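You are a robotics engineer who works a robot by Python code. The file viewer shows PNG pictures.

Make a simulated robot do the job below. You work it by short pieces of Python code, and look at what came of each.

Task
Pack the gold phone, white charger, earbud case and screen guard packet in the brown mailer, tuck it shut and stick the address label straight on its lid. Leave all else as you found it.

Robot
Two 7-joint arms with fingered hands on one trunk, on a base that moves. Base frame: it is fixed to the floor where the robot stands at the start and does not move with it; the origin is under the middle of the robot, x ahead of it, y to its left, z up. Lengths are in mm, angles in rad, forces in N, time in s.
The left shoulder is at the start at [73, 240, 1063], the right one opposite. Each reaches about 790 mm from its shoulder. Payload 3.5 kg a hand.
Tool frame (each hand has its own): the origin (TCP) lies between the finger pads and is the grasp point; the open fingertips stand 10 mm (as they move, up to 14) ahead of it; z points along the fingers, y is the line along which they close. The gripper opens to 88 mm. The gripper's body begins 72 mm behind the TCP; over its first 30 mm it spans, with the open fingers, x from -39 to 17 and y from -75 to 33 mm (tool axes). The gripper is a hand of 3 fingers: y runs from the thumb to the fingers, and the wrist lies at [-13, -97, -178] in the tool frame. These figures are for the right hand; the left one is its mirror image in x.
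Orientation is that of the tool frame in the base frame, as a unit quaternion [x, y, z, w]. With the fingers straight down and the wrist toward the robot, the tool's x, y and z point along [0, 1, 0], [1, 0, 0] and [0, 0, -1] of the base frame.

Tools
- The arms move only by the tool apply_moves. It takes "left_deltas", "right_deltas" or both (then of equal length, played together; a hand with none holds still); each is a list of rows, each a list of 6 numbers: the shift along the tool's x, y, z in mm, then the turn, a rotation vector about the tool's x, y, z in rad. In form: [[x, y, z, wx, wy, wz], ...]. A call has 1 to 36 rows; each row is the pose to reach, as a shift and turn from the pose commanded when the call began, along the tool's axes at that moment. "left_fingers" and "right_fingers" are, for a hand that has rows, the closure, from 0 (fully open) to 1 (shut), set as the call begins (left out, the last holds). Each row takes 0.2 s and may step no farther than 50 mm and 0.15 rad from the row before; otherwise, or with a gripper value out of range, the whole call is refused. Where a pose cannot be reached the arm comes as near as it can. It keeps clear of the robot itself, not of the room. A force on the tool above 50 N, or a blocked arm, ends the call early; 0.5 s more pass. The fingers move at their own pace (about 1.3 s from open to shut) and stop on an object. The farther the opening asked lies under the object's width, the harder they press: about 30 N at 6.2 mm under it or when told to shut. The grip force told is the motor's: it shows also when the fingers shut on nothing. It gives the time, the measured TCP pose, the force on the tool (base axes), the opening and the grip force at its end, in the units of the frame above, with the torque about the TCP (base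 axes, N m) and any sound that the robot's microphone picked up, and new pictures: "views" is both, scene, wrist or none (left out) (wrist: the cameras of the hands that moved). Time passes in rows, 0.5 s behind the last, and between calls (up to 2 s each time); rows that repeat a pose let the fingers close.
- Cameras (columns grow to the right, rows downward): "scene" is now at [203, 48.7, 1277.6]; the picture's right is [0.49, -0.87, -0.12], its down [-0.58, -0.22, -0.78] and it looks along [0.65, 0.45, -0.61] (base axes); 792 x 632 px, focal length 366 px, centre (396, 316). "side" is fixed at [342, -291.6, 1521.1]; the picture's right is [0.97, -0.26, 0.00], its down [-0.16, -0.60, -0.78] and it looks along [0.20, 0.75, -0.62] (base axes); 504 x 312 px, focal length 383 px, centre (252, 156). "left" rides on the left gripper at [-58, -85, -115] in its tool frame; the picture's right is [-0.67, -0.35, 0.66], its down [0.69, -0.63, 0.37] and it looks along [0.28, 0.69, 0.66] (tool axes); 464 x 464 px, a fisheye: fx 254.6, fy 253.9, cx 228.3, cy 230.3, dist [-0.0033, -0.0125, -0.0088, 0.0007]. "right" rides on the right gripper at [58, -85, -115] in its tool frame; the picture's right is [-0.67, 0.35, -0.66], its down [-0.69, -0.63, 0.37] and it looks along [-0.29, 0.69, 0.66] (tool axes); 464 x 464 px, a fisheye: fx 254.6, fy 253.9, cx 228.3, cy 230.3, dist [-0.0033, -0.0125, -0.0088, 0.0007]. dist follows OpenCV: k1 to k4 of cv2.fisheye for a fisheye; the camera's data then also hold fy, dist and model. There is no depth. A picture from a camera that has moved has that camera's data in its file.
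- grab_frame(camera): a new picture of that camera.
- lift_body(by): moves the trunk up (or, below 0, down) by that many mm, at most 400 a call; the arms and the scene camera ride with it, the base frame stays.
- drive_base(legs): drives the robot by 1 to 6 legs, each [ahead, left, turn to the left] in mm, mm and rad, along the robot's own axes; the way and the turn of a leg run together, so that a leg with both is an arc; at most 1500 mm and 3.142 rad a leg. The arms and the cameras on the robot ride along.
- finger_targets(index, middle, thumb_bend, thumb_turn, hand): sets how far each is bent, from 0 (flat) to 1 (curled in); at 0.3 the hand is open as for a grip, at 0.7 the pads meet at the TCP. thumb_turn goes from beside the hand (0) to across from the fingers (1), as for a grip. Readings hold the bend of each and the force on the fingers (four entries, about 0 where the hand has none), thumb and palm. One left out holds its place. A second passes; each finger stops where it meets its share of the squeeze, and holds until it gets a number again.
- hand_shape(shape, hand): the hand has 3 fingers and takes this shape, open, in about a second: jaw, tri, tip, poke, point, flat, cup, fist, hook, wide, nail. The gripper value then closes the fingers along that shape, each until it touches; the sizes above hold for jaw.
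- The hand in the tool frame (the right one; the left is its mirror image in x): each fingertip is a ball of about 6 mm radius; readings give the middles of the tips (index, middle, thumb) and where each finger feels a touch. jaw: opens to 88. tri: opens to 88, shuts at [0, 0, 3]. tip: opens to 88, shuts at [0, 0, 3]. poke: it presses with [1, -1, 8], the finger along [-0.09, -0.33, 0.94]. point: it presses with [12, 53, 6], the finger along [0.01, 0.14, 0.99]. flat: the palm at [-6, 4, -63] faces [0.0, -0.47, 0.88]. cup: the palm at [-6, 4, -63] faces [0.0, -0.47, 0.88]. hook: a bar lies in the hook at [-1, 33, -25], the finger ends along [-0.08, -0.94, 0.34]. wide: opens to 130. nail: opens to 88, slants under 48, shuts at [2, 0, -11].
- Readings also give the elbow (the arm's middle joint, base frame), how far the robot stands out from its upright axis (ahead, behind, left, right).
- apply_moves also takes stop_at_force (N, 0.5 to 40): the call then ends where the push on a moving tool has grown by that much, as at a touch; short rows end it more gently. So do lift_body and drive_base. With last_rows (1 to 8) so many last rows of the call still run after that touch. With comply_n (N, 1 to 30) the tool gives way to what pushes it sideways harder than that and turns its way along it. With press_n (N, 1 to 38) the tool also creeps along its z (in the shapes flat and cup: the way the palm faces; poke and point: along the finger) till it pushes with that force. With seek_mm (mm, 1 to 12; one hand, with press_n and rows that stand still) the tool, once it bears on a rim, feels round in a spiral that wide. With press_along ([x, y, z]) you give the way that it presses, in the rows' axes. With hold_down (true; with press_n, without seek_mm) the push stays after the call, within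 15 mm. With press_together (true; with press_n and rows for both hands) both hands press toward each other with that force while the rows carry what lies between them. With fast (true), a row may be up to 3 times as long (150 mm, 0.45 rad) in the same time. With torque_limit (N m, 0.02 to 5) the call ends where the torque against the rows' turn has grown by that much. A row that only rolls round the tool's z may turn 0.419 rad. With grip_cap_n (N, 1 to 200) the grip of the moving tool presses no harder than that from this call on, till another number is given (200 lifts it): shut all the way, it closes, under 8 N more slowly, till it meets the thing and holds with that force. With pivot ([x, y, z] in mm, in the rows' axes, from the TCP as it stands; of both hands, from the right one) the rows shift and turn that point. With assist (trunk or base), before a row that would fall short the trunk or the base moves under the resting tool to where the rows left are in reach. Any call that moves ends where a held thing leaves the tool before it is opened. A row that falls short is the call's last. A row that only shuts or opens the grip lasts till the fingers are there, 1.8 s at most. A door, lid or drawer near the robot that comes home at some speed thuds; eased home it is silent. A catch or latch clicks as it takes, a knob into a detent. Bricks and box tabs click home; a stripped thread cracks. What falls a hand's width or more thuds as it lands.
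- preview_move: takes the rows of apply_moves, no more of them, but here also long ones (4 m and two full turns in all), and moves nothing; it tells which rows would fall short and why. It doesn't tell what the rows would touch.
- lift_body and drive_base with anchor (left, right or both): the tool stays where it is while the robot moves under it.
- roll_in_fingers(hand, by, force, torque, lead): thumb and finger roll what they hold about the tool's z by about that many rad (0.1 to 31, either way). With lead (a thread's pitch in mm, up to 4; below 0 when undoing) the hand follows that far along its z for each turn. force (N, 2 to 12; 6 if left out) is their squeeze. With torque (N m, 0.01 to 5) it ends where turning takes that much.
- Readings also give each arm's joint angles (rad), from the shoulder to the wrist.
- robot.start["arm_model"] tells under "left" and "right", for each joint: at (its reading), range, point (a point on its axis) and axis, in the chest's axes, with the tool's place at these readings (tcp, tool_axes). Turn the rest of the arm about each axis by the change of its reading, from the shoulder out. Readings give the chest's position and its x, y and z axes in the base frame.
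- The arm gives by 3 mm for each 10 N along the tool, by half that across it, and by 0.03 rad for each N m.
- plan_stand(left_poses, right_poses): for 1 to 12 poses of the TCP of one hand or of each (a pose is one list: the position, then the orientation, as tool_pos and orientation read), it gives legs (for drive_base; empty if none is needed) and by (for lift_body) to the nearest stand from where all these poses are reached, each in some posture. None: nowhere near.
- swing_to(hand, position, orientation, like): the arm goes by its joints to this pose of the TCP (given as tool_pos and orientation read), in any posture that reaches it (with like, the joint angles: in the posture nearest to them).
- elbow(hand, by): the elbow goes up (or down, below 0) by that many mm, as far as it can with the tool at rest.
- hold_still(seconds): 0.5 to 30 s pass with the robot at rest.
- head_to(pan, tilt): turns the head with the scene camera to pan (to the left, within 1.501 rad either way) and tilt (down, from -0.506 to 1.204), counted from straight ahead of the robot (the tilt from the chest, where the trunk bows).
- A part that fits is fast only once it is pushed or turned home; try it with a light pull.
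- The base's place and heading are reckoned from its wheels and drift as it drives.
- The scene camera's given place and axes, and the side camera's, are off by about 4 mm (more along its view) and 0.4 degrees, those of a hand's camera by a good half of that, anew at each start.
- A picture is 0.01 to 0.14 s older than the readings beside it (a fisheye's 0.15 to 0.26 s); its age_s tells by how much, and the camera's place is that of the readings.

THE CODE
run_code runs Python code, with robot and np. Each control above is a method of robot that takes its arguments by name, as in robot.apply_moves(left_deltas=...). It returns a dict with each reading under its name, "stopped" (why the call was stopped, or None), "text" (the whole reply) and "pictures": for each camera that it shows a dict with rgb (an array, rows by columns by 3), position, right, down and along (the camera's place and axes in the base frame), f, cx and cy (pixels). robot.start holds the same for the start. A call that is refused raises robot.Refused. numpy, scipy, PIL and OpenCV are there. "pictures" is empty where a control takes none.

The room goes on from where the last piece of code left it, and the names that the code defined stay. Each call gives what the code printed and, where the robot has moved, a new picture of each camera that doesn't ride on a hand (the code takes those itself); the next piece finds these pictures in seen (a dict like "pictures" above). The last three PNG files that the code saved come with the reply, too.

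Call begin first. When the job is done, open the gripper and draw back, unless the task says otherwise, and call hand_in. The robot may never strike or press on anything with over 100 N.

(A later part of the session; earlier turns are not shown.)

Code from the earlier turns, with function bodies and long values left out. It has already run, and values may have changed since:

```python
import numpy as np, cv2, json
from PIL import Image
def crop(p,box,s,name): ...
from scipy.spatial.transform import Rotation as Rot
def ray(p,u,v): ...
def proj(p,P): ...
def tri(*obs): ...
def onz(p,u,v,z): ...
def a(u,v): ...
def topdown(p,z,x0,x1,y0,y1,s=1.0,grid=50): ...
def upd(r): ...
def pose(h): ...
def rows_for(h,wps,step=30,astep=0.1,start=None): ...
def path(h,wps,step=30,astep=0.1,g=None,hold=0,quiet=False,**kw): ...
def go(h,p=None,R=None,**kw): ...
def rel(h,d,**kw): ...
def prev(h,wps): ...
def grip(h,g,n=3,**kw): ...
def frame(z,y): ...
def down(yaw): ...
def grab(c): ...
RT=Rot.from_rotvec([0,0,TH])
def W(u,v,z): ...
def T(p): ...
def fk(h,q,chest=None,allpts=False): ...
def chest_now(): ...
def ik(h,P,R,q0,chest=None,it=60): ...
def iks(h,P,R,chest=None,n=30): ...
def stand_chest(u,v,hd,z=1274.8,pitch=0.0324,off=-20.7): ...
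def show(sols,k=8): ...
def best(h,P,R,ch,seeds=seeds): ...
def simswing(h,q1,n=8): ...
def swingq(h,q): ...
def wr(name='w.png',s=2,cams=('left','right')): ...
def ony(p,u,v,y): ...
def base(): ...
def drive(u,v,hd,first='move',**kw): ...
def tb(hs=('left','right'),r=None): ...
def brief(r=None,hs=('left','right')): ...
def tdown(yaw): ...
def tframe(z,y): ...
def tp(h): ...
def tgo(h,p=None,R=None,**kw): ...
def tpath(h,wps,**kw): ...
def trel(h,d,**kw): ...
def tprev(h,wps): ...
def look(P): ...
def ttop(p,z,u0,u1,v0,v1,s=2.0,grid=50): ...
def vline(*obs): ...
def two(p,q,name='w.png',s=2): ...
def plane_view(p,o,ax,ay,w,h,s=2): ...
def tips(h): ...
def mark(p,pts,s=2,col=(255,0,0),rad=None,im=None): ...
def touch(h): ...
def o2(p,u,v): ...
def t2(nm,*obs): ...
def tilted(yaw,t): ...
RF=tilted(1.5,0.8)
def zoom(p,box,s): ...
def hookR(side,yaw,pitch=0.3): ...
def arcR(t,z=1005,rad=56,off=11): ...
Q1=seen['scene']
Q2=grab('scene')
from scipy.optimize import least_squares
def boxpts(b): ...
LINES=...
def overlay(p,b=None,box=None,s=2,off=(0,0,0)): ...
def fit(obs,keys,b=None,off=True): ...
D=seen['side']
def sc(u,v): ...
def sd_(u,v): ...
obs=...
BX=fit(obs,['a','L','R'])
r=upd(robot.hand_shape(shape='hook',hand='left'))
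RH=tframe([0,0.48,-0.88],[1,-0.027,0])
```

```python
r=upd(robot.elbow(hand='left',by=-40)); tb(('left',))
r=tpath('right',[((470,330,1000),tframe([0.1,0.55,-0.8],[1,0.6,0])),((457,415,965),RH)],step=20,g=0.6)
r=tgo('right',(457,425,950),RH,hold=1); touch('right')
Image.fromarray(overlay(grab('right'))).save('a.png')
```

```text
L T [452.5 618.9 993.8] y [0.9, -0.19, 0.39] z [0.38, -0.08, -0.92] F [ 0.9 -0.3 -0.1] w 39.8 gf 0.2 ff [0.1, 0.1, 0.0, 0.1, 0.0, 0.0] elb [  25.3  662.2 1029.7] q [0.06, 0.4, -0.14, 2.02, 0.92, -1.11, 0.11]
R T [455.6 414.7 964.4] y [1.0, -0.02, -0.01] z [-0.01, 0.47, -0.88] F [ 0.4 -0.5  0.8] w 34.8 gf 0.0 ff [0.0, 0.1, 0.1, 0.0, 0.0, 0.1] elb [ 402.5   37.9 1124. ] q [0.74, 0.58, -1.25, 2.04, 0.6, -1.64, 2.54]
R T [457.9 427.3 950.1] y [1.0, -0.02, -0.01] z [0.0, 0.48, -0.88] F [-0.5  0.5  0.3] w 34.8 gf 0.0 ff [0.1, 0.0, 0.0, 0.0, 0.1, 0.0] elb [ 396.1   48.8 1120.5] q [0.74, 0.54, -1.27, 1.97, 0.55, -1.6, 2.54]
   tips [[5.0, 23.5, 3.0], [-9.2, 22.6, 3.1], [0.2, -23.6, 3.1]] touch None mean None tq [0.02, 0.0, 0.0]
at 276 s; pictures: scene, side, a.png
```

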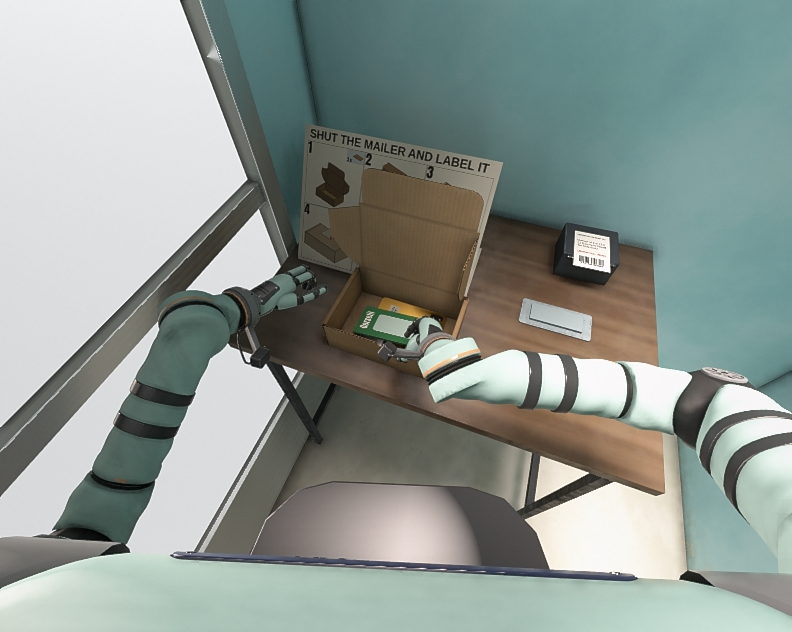

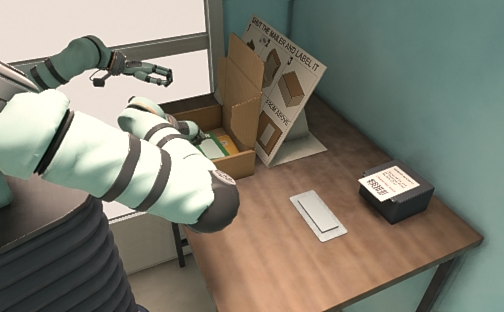

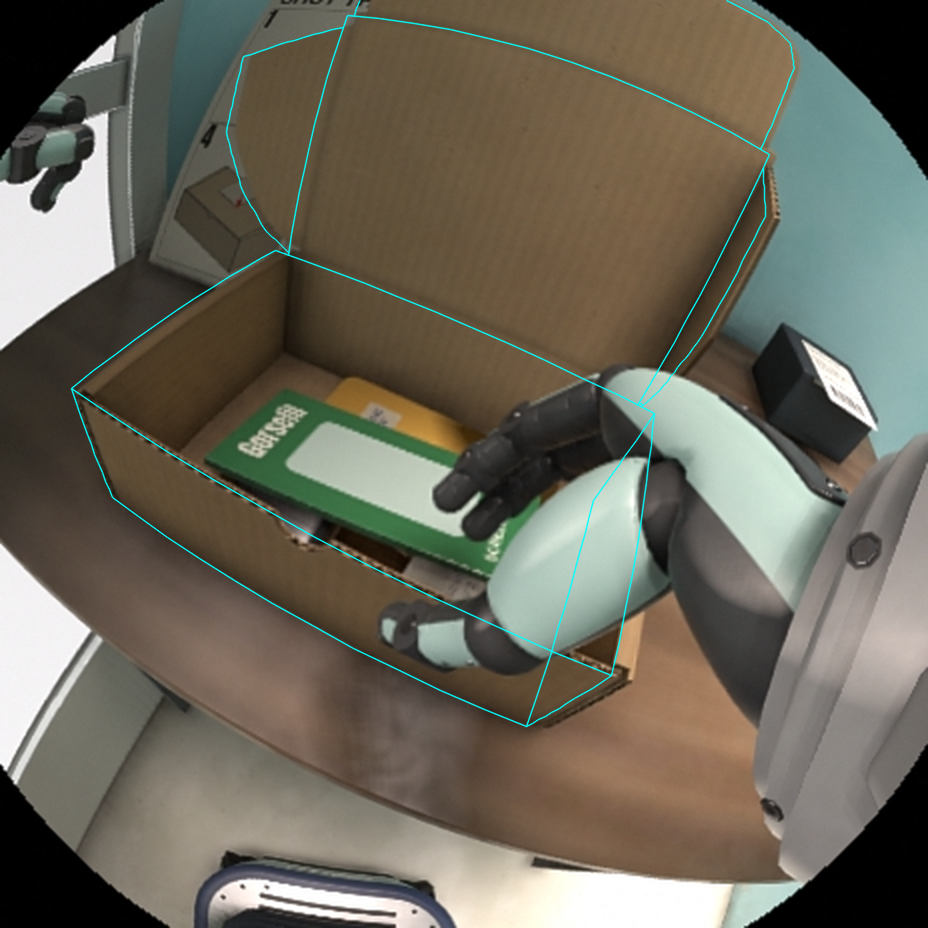

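```python
r=tgo('right',(456,440,908),RH,step=8,hold=1)
r=grip('right',1.0,n=6,grip_cap_n=30); touch('right')
def dtool(h,d): return [float(x) for x in pose(h)[1].inv().apply(W(*d))]
r=upd(robot.apply_moves(right_deltas=[[0]*6]*10,press_n=16,press_along=dtool('right',(0,0,-1)),hold_down=True)); tb(('right',)); touch('right')
TIPL=np.array([-5.6,27.4,-13.])
def at_tip(P,R,tip): return tuple(np.array(P,float)-T(R.apply(tip)))
HL=hookR('left',0.55)
p0,R0=pose('left'); dv=(R0.inv()*HL).as_rotvec(); p1=np.array(at_tip((560,660,1010),HL,TIPL))
for t in (0.33,0.66,1.0):
    r=tgo('left',T(p0)+(p1-T(p0))*t,R0*Rot.from_rotvec(dv*t))
    if T(r['left_elbow'])[1]>700: r=upd(robot.elbow(hand='left',by=-30)); tb(('left',))
print(tips('left'))
```

```text
R T [457.  439.9 907.5] y [1.0, -0.02, -0.01] z [0.0, 0.48, -0.88] F [ 0.2 -0.5  0. ] w 34.8 gf 0.0 ff [0.1, 0.0, 0.1, 0.0, 0.0, 0.0] elb [ 388.    60.3 1106.1] q [0.72, 0.48, -1.34, 1.83, 0.44, -1.49, 2.55]
R T [456.1 439.  908.8] y [1.0, -0.02, -0.02] z [-0.0, 0.48, -0.88] F [ 0.6 -0.9  0.3] w 0.0 gf 29.6 ff [18.2, 11.5, 0.1, 0.1, 29.2, 0.0] elb [ 391.3   60.6 1105.8] q [0.72, 0.48, -1.33, 1.82, 0.44, -1.49, 2.55]
   tips [[4.9, 4.2, 2.3], [-10.8, 5.9, 2.8], [-0.4, -5.2, 2.0]] touch [[5.2, 0.9, 3.1], [-10.4, 1.0, 2.8], [0.1, -1.6, 1.4]] mean [0.35, 0.14, 0.27] tq [0.01, -0.05, 0.04]
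R T [456.1 439.3 907.4] y [1.0, -0.02, -0.01] z [0.0, 0.48, -0.88] F [ 1.9 -0.5 16. ] w 0.0 gf 29.6 ff [19.8, 12.8, 0.0, 0.0, 31.6, 0.1] elb [ 386.8   61.1 1105.2] q [0.72, 0.48, -1.33, 1.81, 0.43, -1.47, 2.54]
   tips [[4.9, 4.2, 2.3], [-10.8, 5.9, 2.8], [1.5, -4.2, 1.6]] touch [[5.7, 0.6, 2.6], [-9.3, 1.6, 4.3], [0.2, -2.2, 1.3]] mean [0.62, 0.15, 14.46] tq [0.02, -0.06, 0.01]
L T [485.9 624.4 995.7] y [0.87, 0.24, 0.43] z [0.49, -0.35, -0.8] F [-0.  -0.7 -0.9] w 39.8 gf 0.1 ff [0.1, 0.1, 0.1, 0.0, 0.0, 0.0] elb [  41.7  615.5 1018. ] q [0.07, 0.22, -0.02, 1.89, 0.92, -0.95, 0.28]
L T [519.2 626.7 997.9] y [0.73, 0.61, 0.29] z [0.65, -0.5, -0.57] F [ 0.5 -1.  -0.7] w 39.8 gf 0.0 ff [0.1, 0.0, 0.0, 0.0, 0.0, 0.0] elb [  52.9  617.2 1019.2] q [0.1, 0.22, -0.09, 1.77, 0.72, -0.66, 0.77]
L T [ 555.1  629.9 1002.5] y [0.52, 0.85, 0.01] z [0.82, -0.5, -0.3] F [1.2 0.5 0. ] w 39.8 gf 0.0 ff [0.0, 0.1, 0.1, 0.1, 0.0, 0.1] elb [  75.6  573.  1014. ] q [0.14, 0.04, -0.02, 1.65, 0.45, -0.52, 1.24]
[[ 560.6  659.5 1013.1]
 [ 561.9  661.3  997.5]
 [ 557.2  674.9 1052.2]]
at 288 s; pictures: scene, side
```

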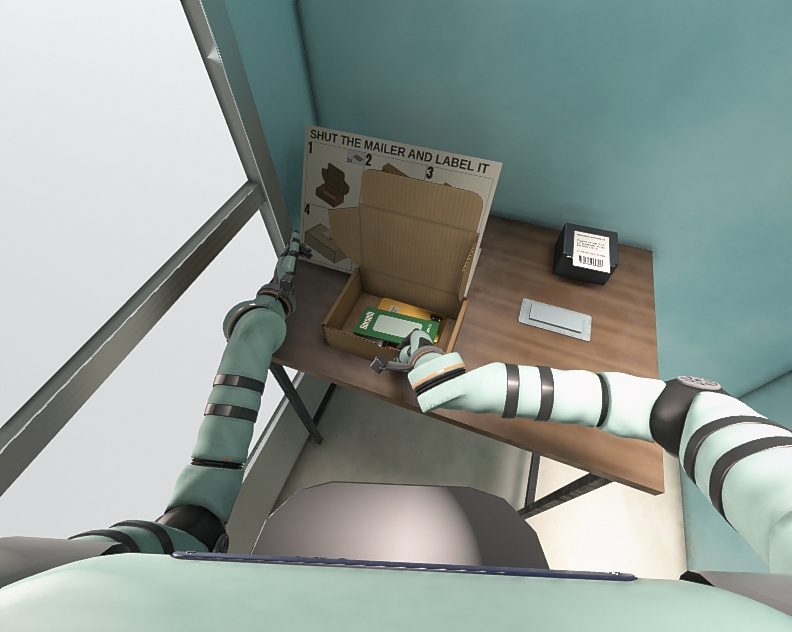

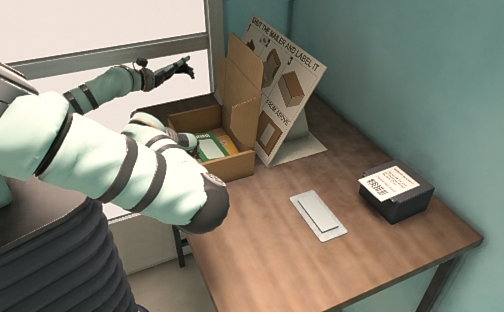

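```python
r=upd(robot.finger_targets(thumb_bend=1.0,thumb_turn=0.6,hand='left')); touch('left'); print(r['left_bend']); print(tips('left'))
two(overlay(grab('left'),s=1).astype(np.uint8) if 0 else grab('left'),grab('right'))
```

```text
tips [[-6.7, 28.2, -13.4], [8.1, 30.3, -8.6], [-29.0, 32.5, -36.6]] touch None mean [0.23, -0.17, -0.2] tq [0.0, 0.05, 0.0]
[0.6, 0.53, 1.0, 0.19]
[[ 561.   659.1 1012.8]
 [ 562.3  660.8  997.2]
 [ 549.8  670.7 1040.9]]
at 290 s; pictures: scene, side, w.png
```

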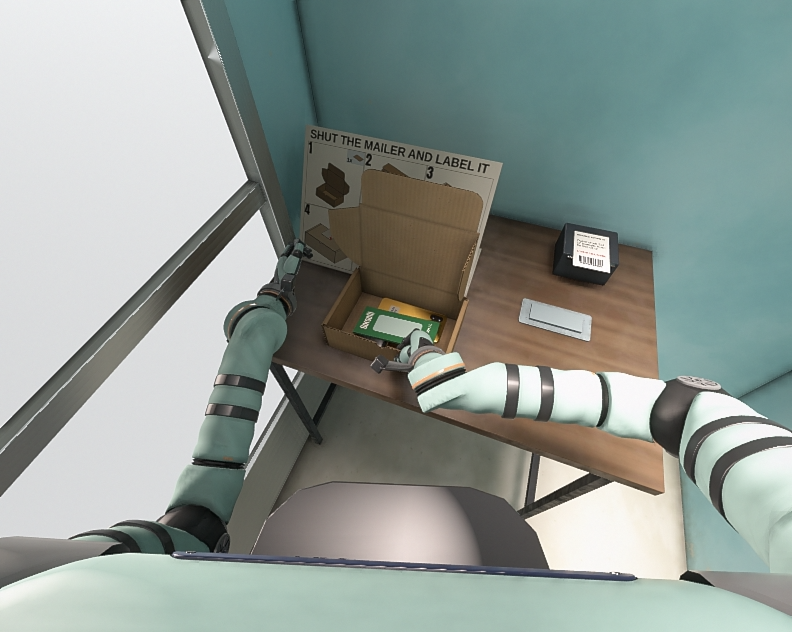

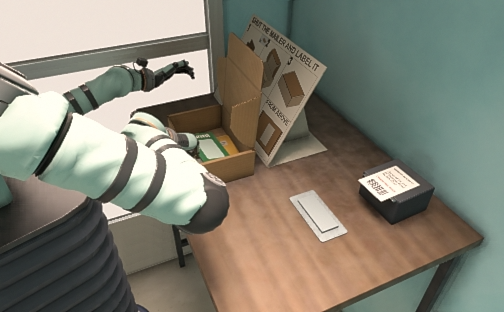

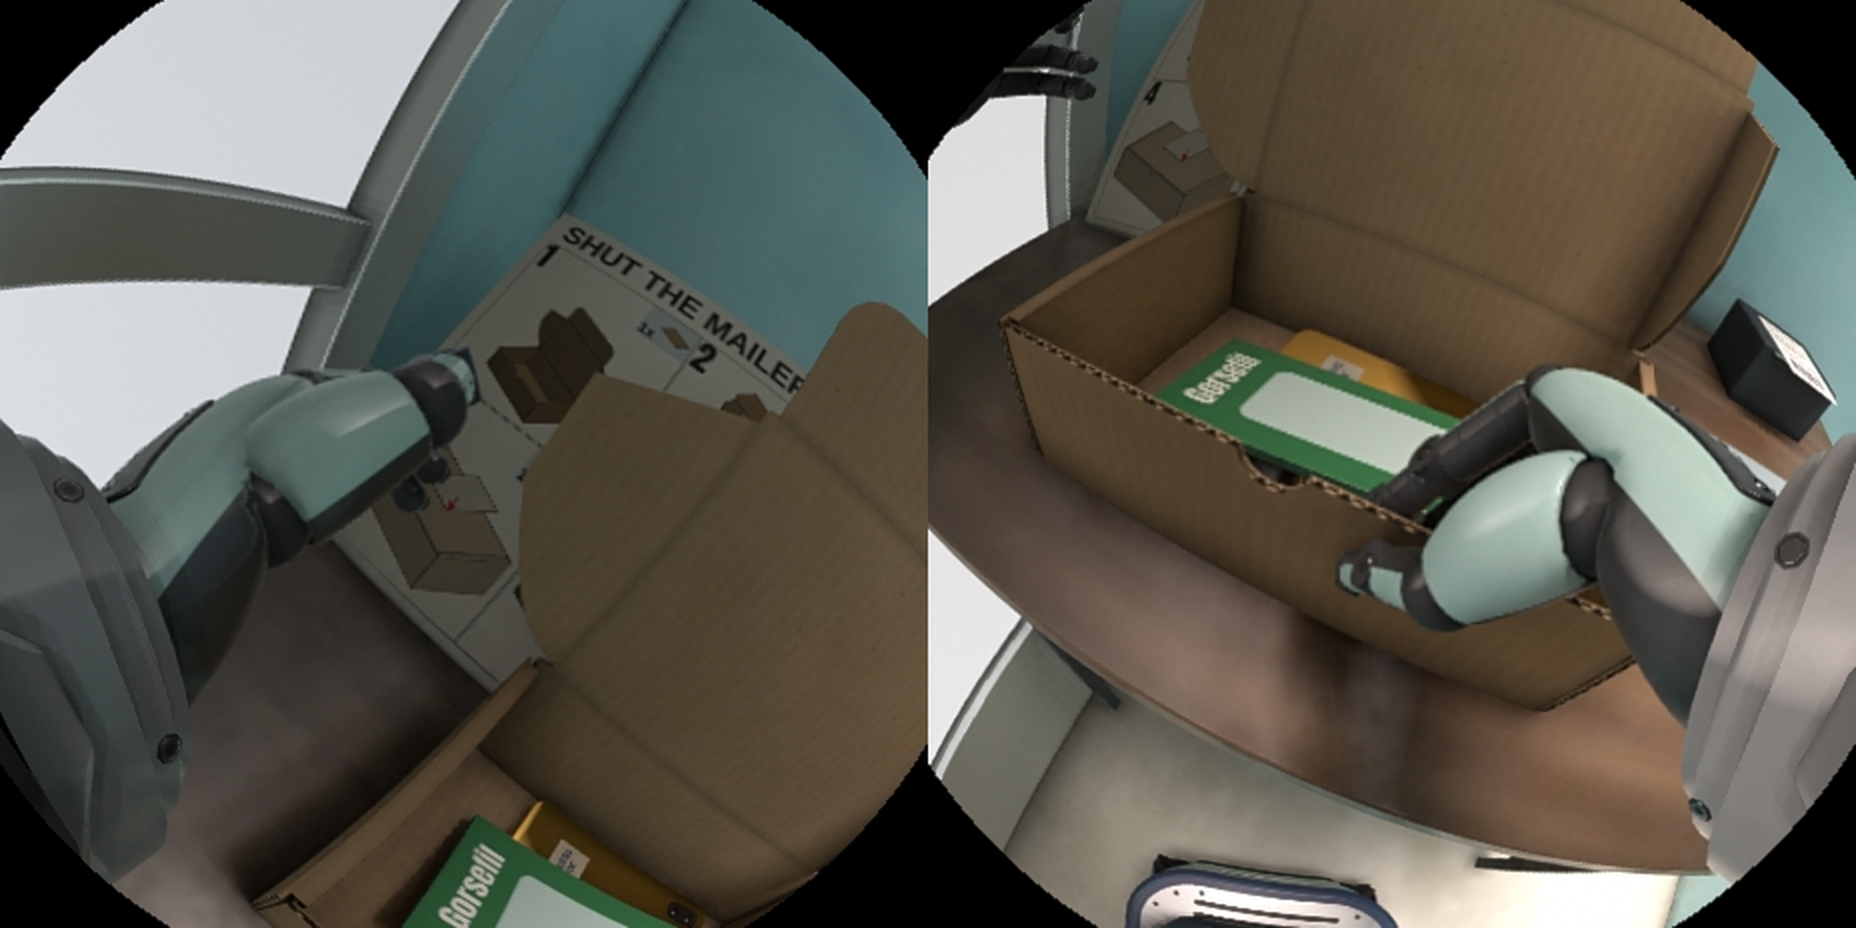

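```python
r=upd(robot.hand_shape(shape='jaw',hand='left')); touch('left')
r=upd(robot.finger_targets(index=0.72,middle=0.72,thumb_bend=0.25,hand='left')); touch('left'); print(r['left_bend']); print(tips('left')); tb()
two(grab('left'),grab('right'))
```

```text
tips [[-5.5, 46.9, 2.8], [10.1, 49.7, 3.3], [-3.4, -44.9, 3.1]] touch None mean None tq [0.02, -0.03, -0.01]
   tips [[-5.7, 11.1, 6.1], [9.5, 3.2, 0.0], [0.0, -54.1, 0.1]] touch None mean [-0.11, 0.01, 0.19] tq [-0.02, 0.03, -0.02]
[0.6, 0.72, 0.33, 0.97]
[[ 568.4  636.3 1005.4]
 [ 555.5  635.   992.6]
 [ 528.1  584.5 1001.3]]
L T [ 556.2  630.7 1001.7] y [0.52, 0.85, 0.01] z [0.82, -0.5, -0.3] F [-0.2 -0.3 -0.2] w 50.3 gf 0.0 ff [0.1, 0.0, 0.0, 0.0, 0.0, 0.0] elb [  79.3  567.2 1016.2] q [0.14, 0.03, -0.02, 1.64, 0.44, -0.52, 1.23]
R T [456.3 439.7 907.5] y [1.0, -0.02, -0.01] z [0.0, 0.49, -0.87] F [ 1.1  0.6 16.8] w 0.0 gf 30.3 ff [20.0, 12.8, 0.0, 0.0, 31.5, 0.0] elb [ 388.7   60.2 1107.3] q [0.72, 0.48, -1.33, 1.81, 0.43, -1.47, 2.54]
at 292 s; pictures: scene, side, w.png
```

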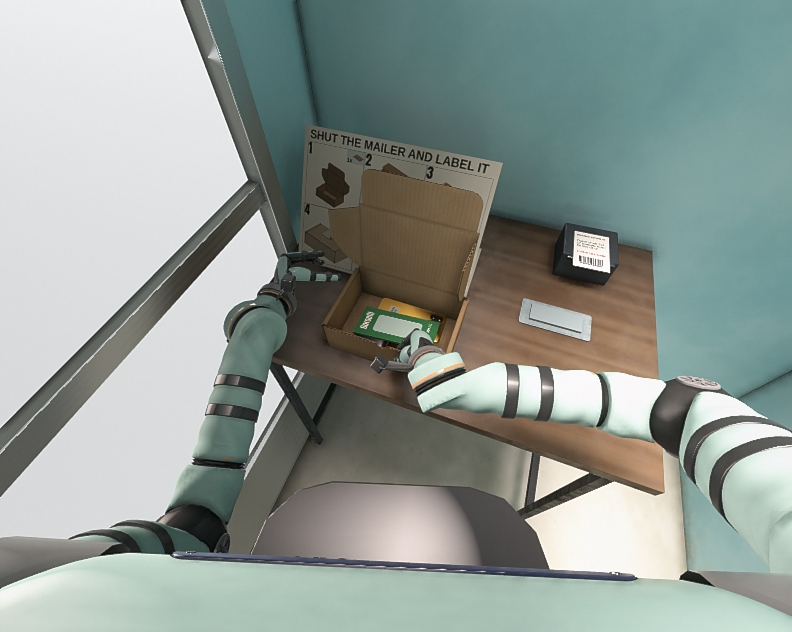

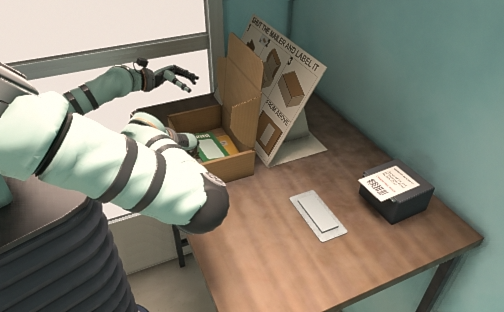

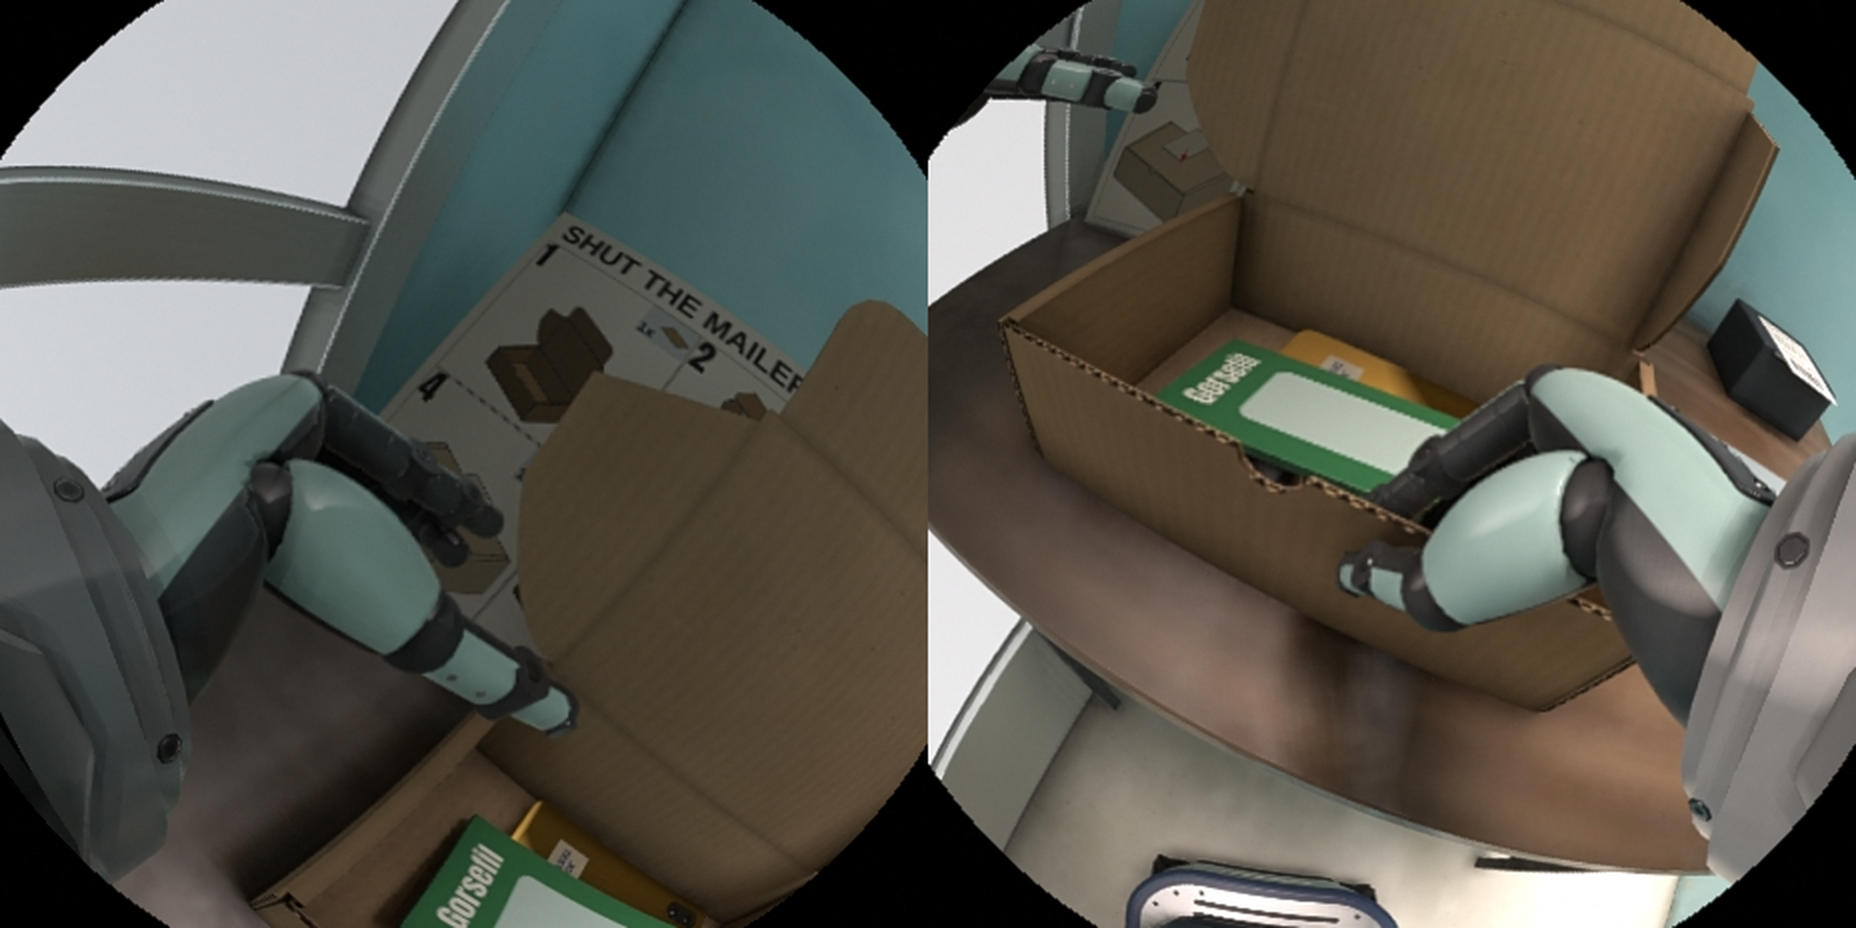

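```python
r=upd(robot.finger_targets(index=0.7,middle=0.7,thumb_bend=0.05,hand='left')); touch('left'); print(r['left_bend'])
r=tpath('left',[((590,668,1012),HL),((648,668,1012),None),((648,640,1012),None)],step=10,hold=2); print(tips('left')); touch('left')
Image.fromarray(np.hstack([overlay(grab('left')),zoom(grab('scene'),(260,170,492,402),4)])).save('w.png')
```

```text
tips [[-5.7, 11.1, 6.1], [8.9, 5.9, 2.7], [0.6, -62.4, -4.1]] touch None mean [-0.04, 0.22, -0.27] tq [0.01, 0.02, -0.03]
[0.6, 0.7, 0.09, 0.97]
L T [ 647.4  640.5 1012.6] y [0.52, 0.85, -0.0] z [0.81, -0.5, -0.3] F [ 0.7 -0.2  0. ] w 60.2 gf 0.1 ff [0.0, 0.0, 0.0, 0.0, 0.0, 0.0] elb [ 166.2  590.9 1050.1] q [0.45, 0.05, 0.01, 1.27, 0.38, -0.43, 1.28]
[[ 659.6  646.1 1016.2]
 [ 650.3  645.6 1003.3]
 [ 610.3  589.5 1014. ]]
   tips [[-5.7, 11.1, 6.1], [8.9, 5.9, 2.7], [0.3, -62.9, -5.2]] touch None mean [-0.29, -0.17, 0.22] tq [-0.04, 0.0, 0.02]
at 296 s; pictures: scene, side, w.png
```

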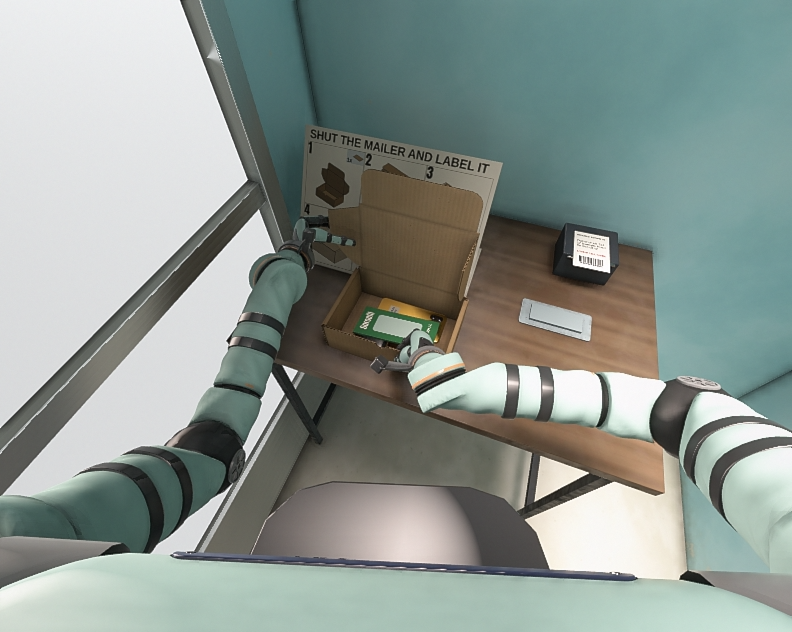

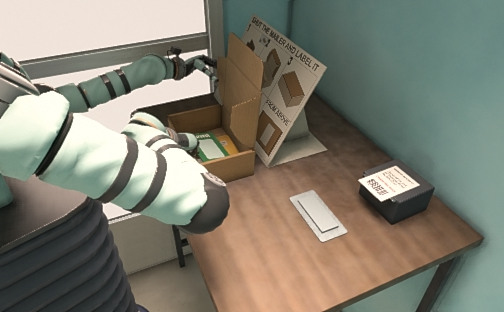

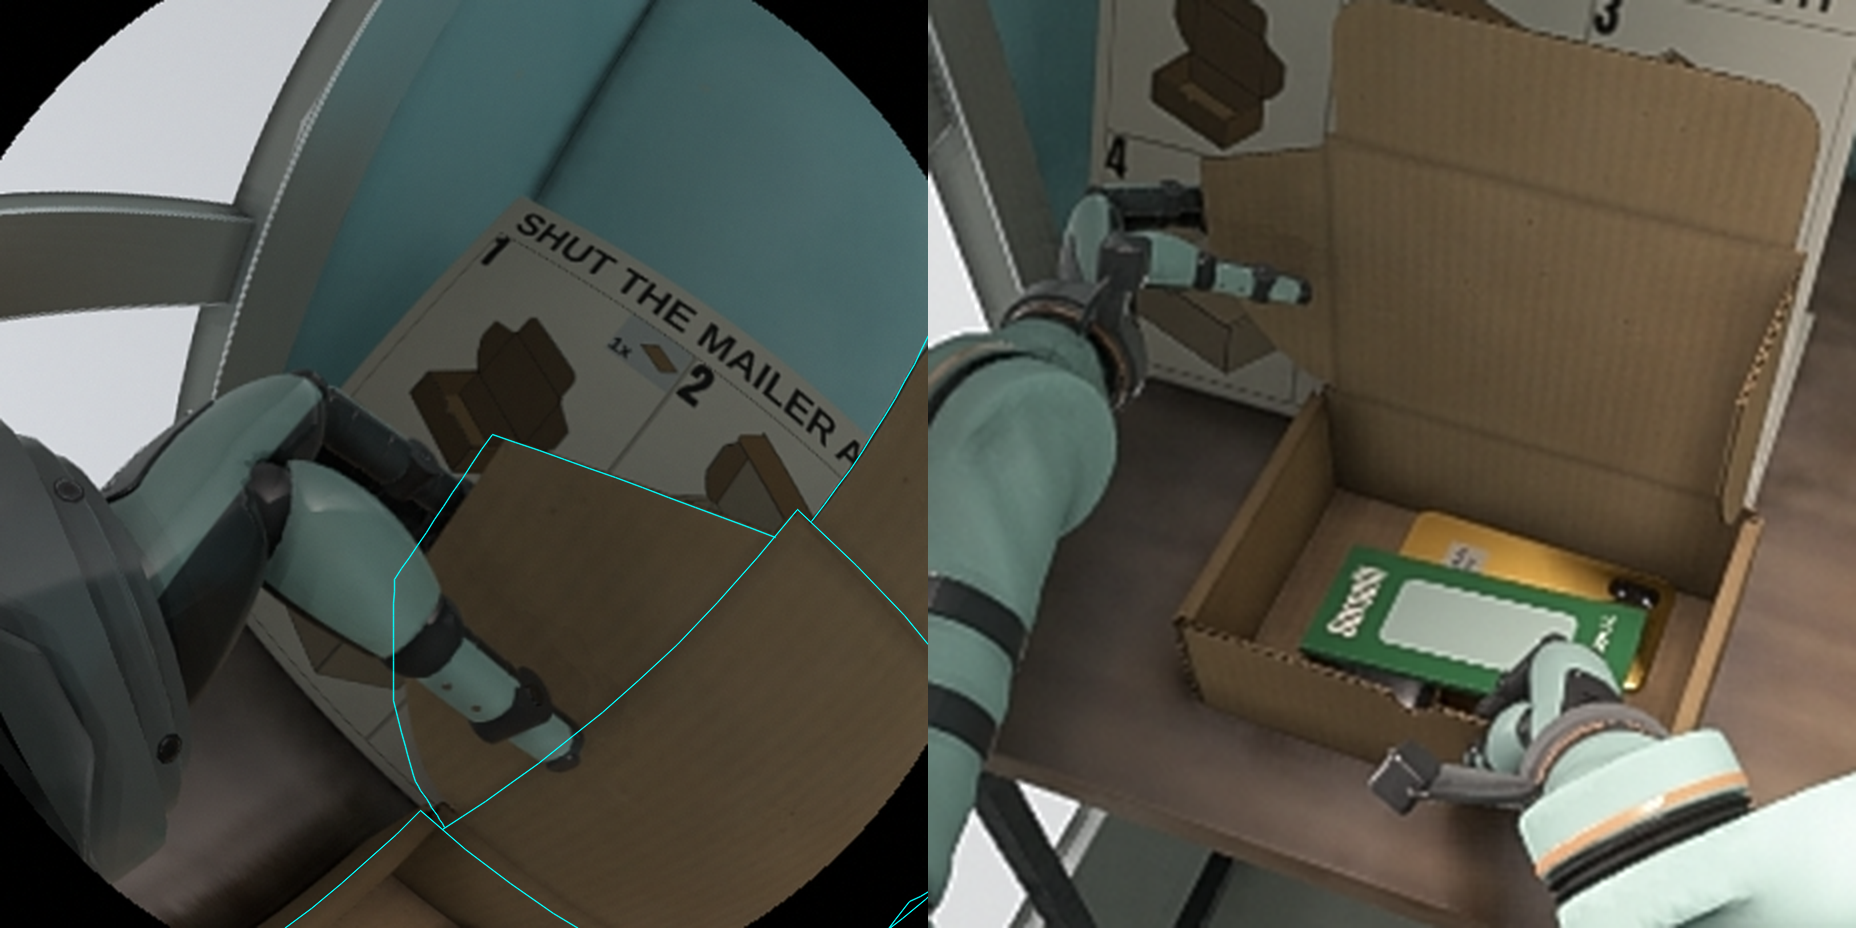

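```python
def tipL(u,v): return (u-3,v-5,1012)
r=tpath('left',[(tipL(645,634),None),(tipL(629,633),None),(tipL(610,633),None),(tipL(594,629),None),(tipL(580,622),None),(tipL(570,612),None),(tipL(564,599),None),(tipL(564,587),None)],step=6,hold=2); touch('left'); tb(('right',))
Image.fromarray(np.hstack([zoom(grab('left'),(0,0,464,464),2),zoom(grab('scene'),(260,170,492,402),4)])).save('w.png')
```

```text
L T [ 561.4  583.6 1010.9] y [0.52, 0.85, -0.0] z [0.81, -0.5, -0.3] F [0.2 2.9 0.5] w 65.8 gf 0.7 ff [0.0, 1.9, 0.0, 0.0, 0.1, 0.1] elb [  80.2  550.1 1015.2] q [0.13, -0.02, -0.12, 1.7, 0.18, -0.55, 1.48]
   tips [[-5.0, 16.8, 5.3], [9.3, 4.3, 1.7], [1.2, -65.2, -5.2]] touch [None, [6.4, 0.6, 8.3], None] mean [0.4, 2.21, -0.01] tq [0.01, -0.01, -0.01]
R T [456.6 438.1 906.6] y [1.0, -0.02, -0.01] z [0.0, 0.48, -0.88] F [-0.1 -0.4 16.3] w 0.0 gf 30.0 ff [20.5, 11.3, 0.0, 0.1, 31.0, 0.1] elb [ 391.2   62.9 1106.3] q [0.72, 0.48, -1.33, 1.81, 0.43, -1.47, 2.54]
at 302 s; pictures: scene, side, w.png
```

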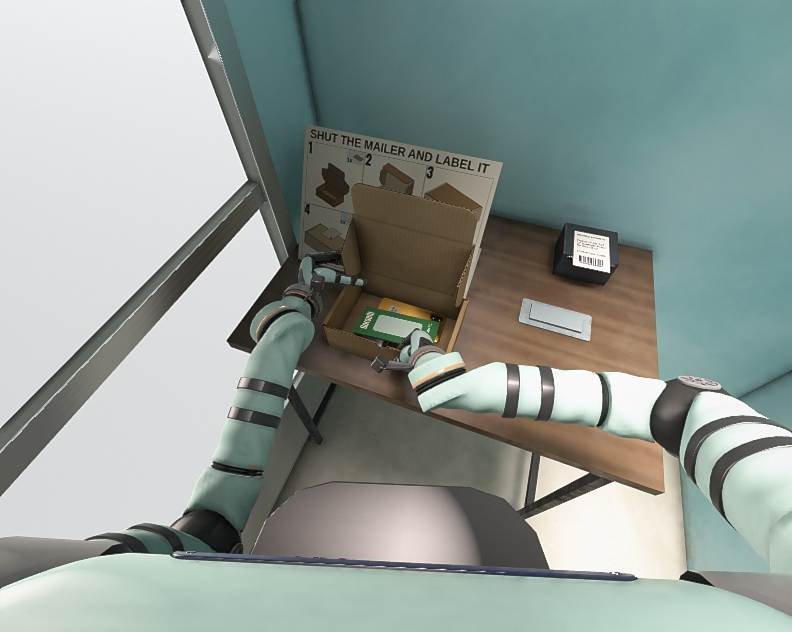

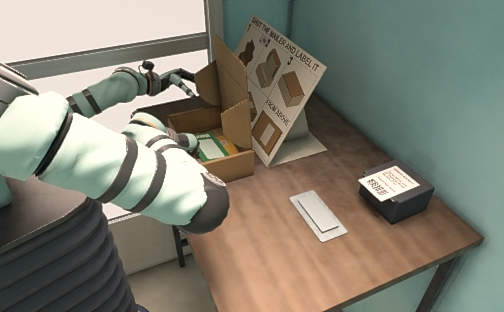

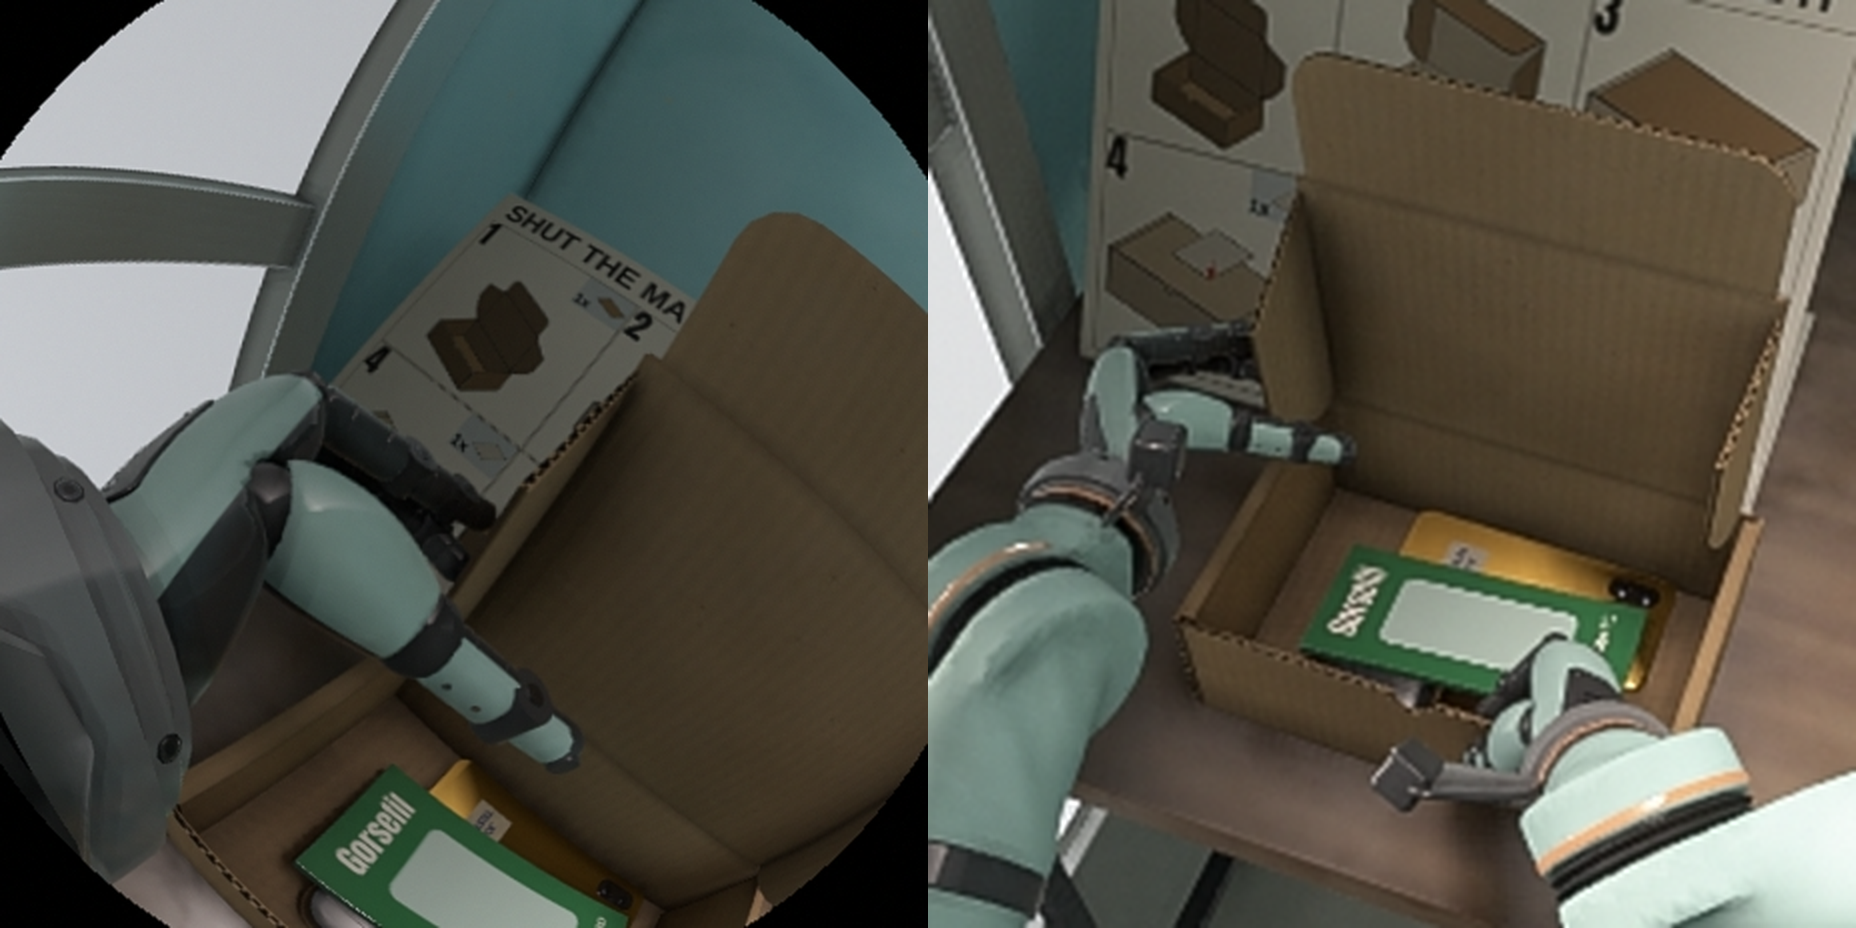

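```python
r=tpath('left',[(tipL(565,574),None),(tipL(570,561),None),(tipL(578,550),None),(tipL(583,545),None)],step=5,hold=2); touch('left'); tb(('right',))
Q1=grab('scene'); Ql=grab('left')
Image.fromarray(np.hstack([zoom(Ql,(0,0,464,464),2),zoom(Q1,(260,170,492,402),4)])).save('w.png')
```

```text
L T [ 577.4  538.4 1013.2] y [0.52, 0.85, 0.0] z [0.82, -0.5, -0.3] F [-1.3  2.   1.2] w 70.3 gf 0.7 ff [1.9, 0.2, 0.1, 0.0, 0.0, 0.1] elb [  95.3  545.1 1019. ] q [0.18, -0.03, -0.25, 1.64, -0.1, -0.56, 1.79]
   tips [[-3.1, 20.9, 7.0], [8.8, 1.3, 1.1], [1.2, -65.2, -5.2]] touch [[-4.2, 18.3, 11.4], None, None] mean [-1.75, 1.83, 1.13] tq [-0.01, -0.03, 0.06]
R T [456.8 438.1 906.4] y [1.0, -0.02, -0.01] z [0.0, 0.48, -0.88] F [ 1.5 -0.9 15.9] w 0.0 gf 30.2 ff [21.8, 11.3, 0.0, 0.0, 30.2, 0.1] elb [ 388.9   62.2 1105.4] q [0.71, 0.48, -1.33, 1.81, 0.43, -1.46, 2.54]
at 305 s; pictures: scene, side, w.png
```

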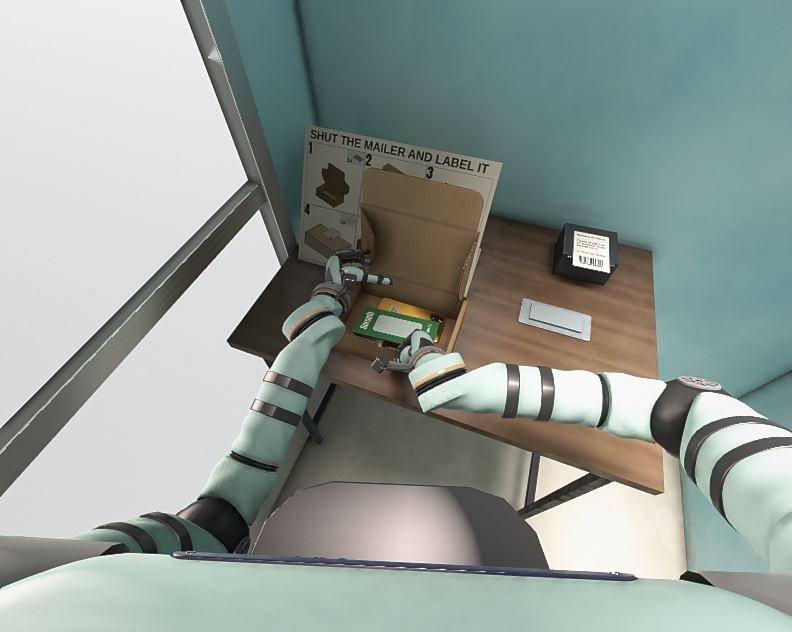

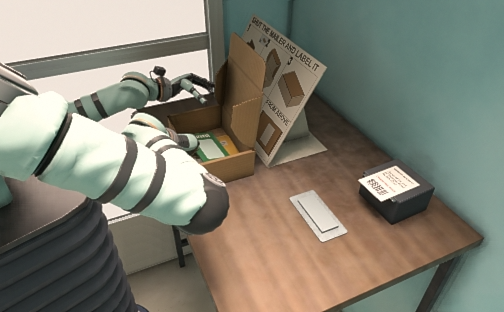

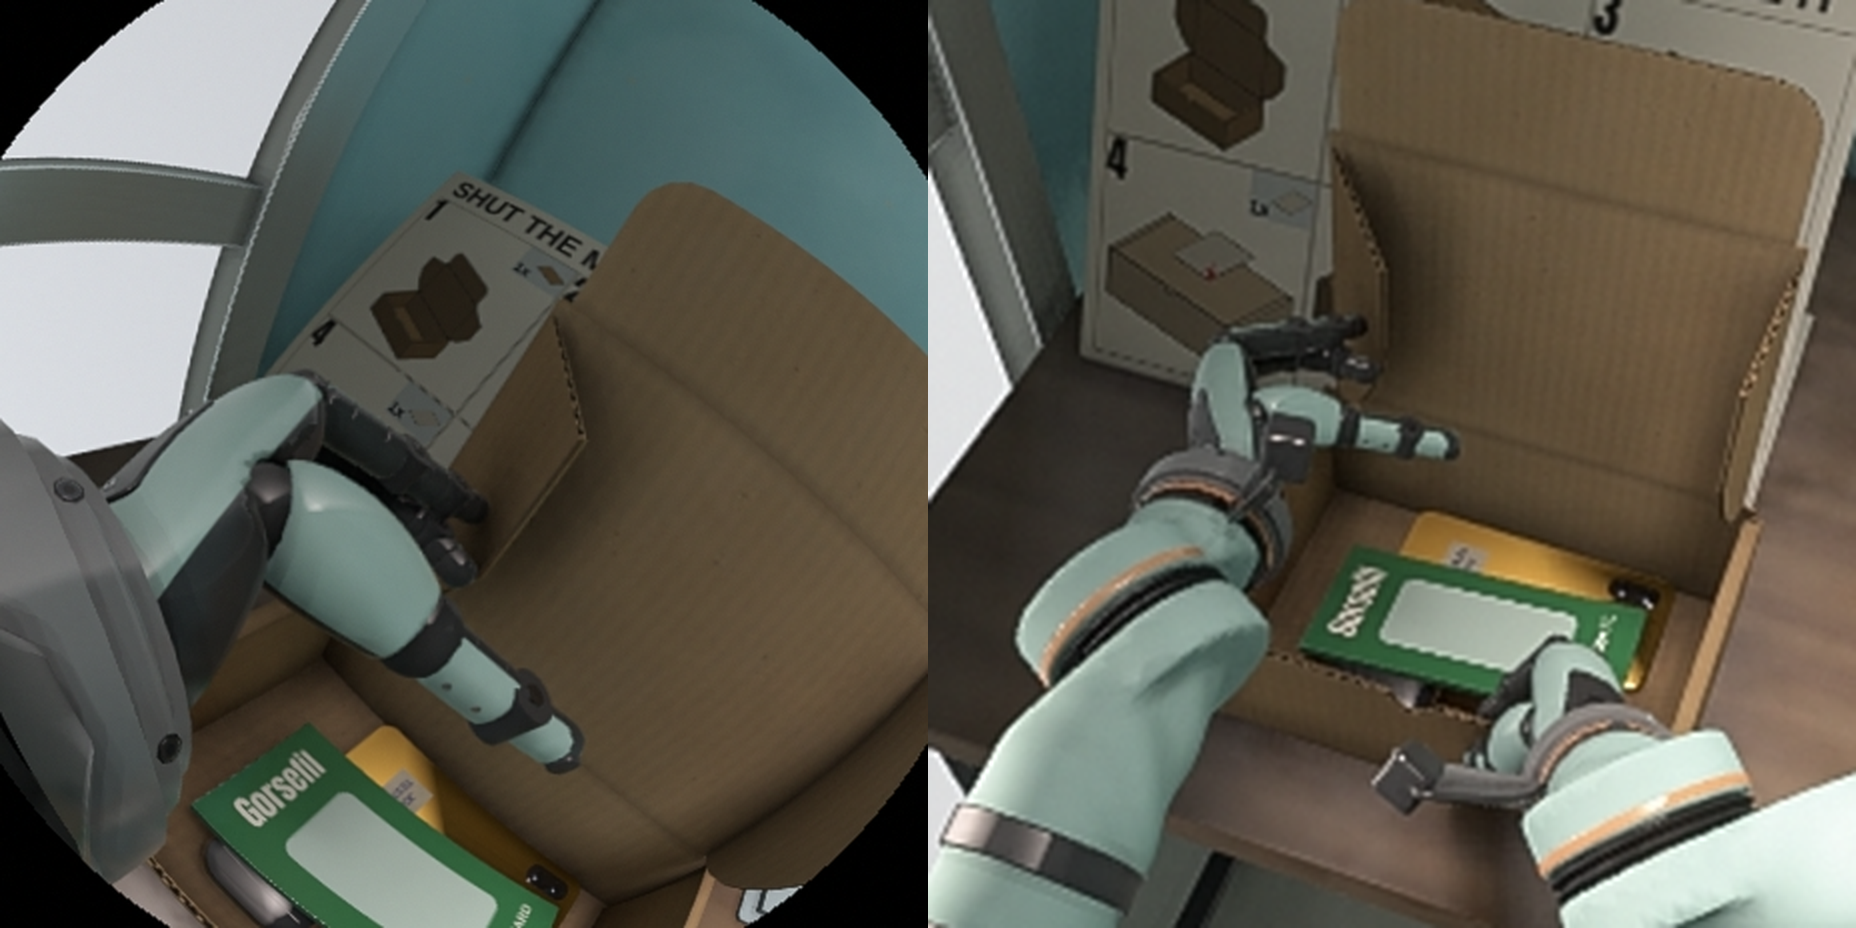

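```python
def s4(u,v): return (260+(u-928)/4-.5,170+v/4-.5)
def w2(u,v): return ((u%928)/2-.25,v/2-.25)
BX['v']=471.
b=fit([(Q1,'cR',*s4(1806,246)),(Q1,'cL',*s4(1331,130)),(Q1,'dL4',*s4(1386,270)),(Q1,'BR',*s4(1762,518)),(Q1,'dR4',*s4(1740,400)),(Ql,'dL4',*w2(585,438)),(Ql,'cL',*w2(561,296))],['a','L','R'])
r=tpath('left',[(tipL(565,570),None),(tipL(555,610),None),((520,625,1012),None)],step=8,hold=2); touch('left')
Q1=grab('scene'); Ql=grab('left')
Image.fromarray(np.hstack([zoom(Ql,(0,0,464,464),2),zoom(Q1,(260,170,492,402),4)])).save('w.png')
```

```text
{'a': 112.475, 'L': -119.018, 'R': 90.4} rms 6.23 offs [-17.7   9.  -11.   -3.3   5.2   2.4]
L T [ 523.   624.6 1010. ] y [0.52, 0.85, -0.0] z [0.81, -0.5, -0.3] F [ 0.9 -0.  -0.7] w 71.6 gf 0.1 ff [0.0, 0.1, 0.0, 0.0, 0.1, 0.1] elb [  38.9  624.  1016.7] q [0.07, 0.26, -0.22, 1.8, 0.17, -0.54, 1.77]
   tips [[-2.8, 22.1, 7.1], [9.3, 1.0, 0.0], [1.2, -65.2, -5.2]] touch None mean [0.4, -0.36, -0.29] tq [0.0, 0.0, -0.04]
at 309 s; pictures: scene, side, w.png
```

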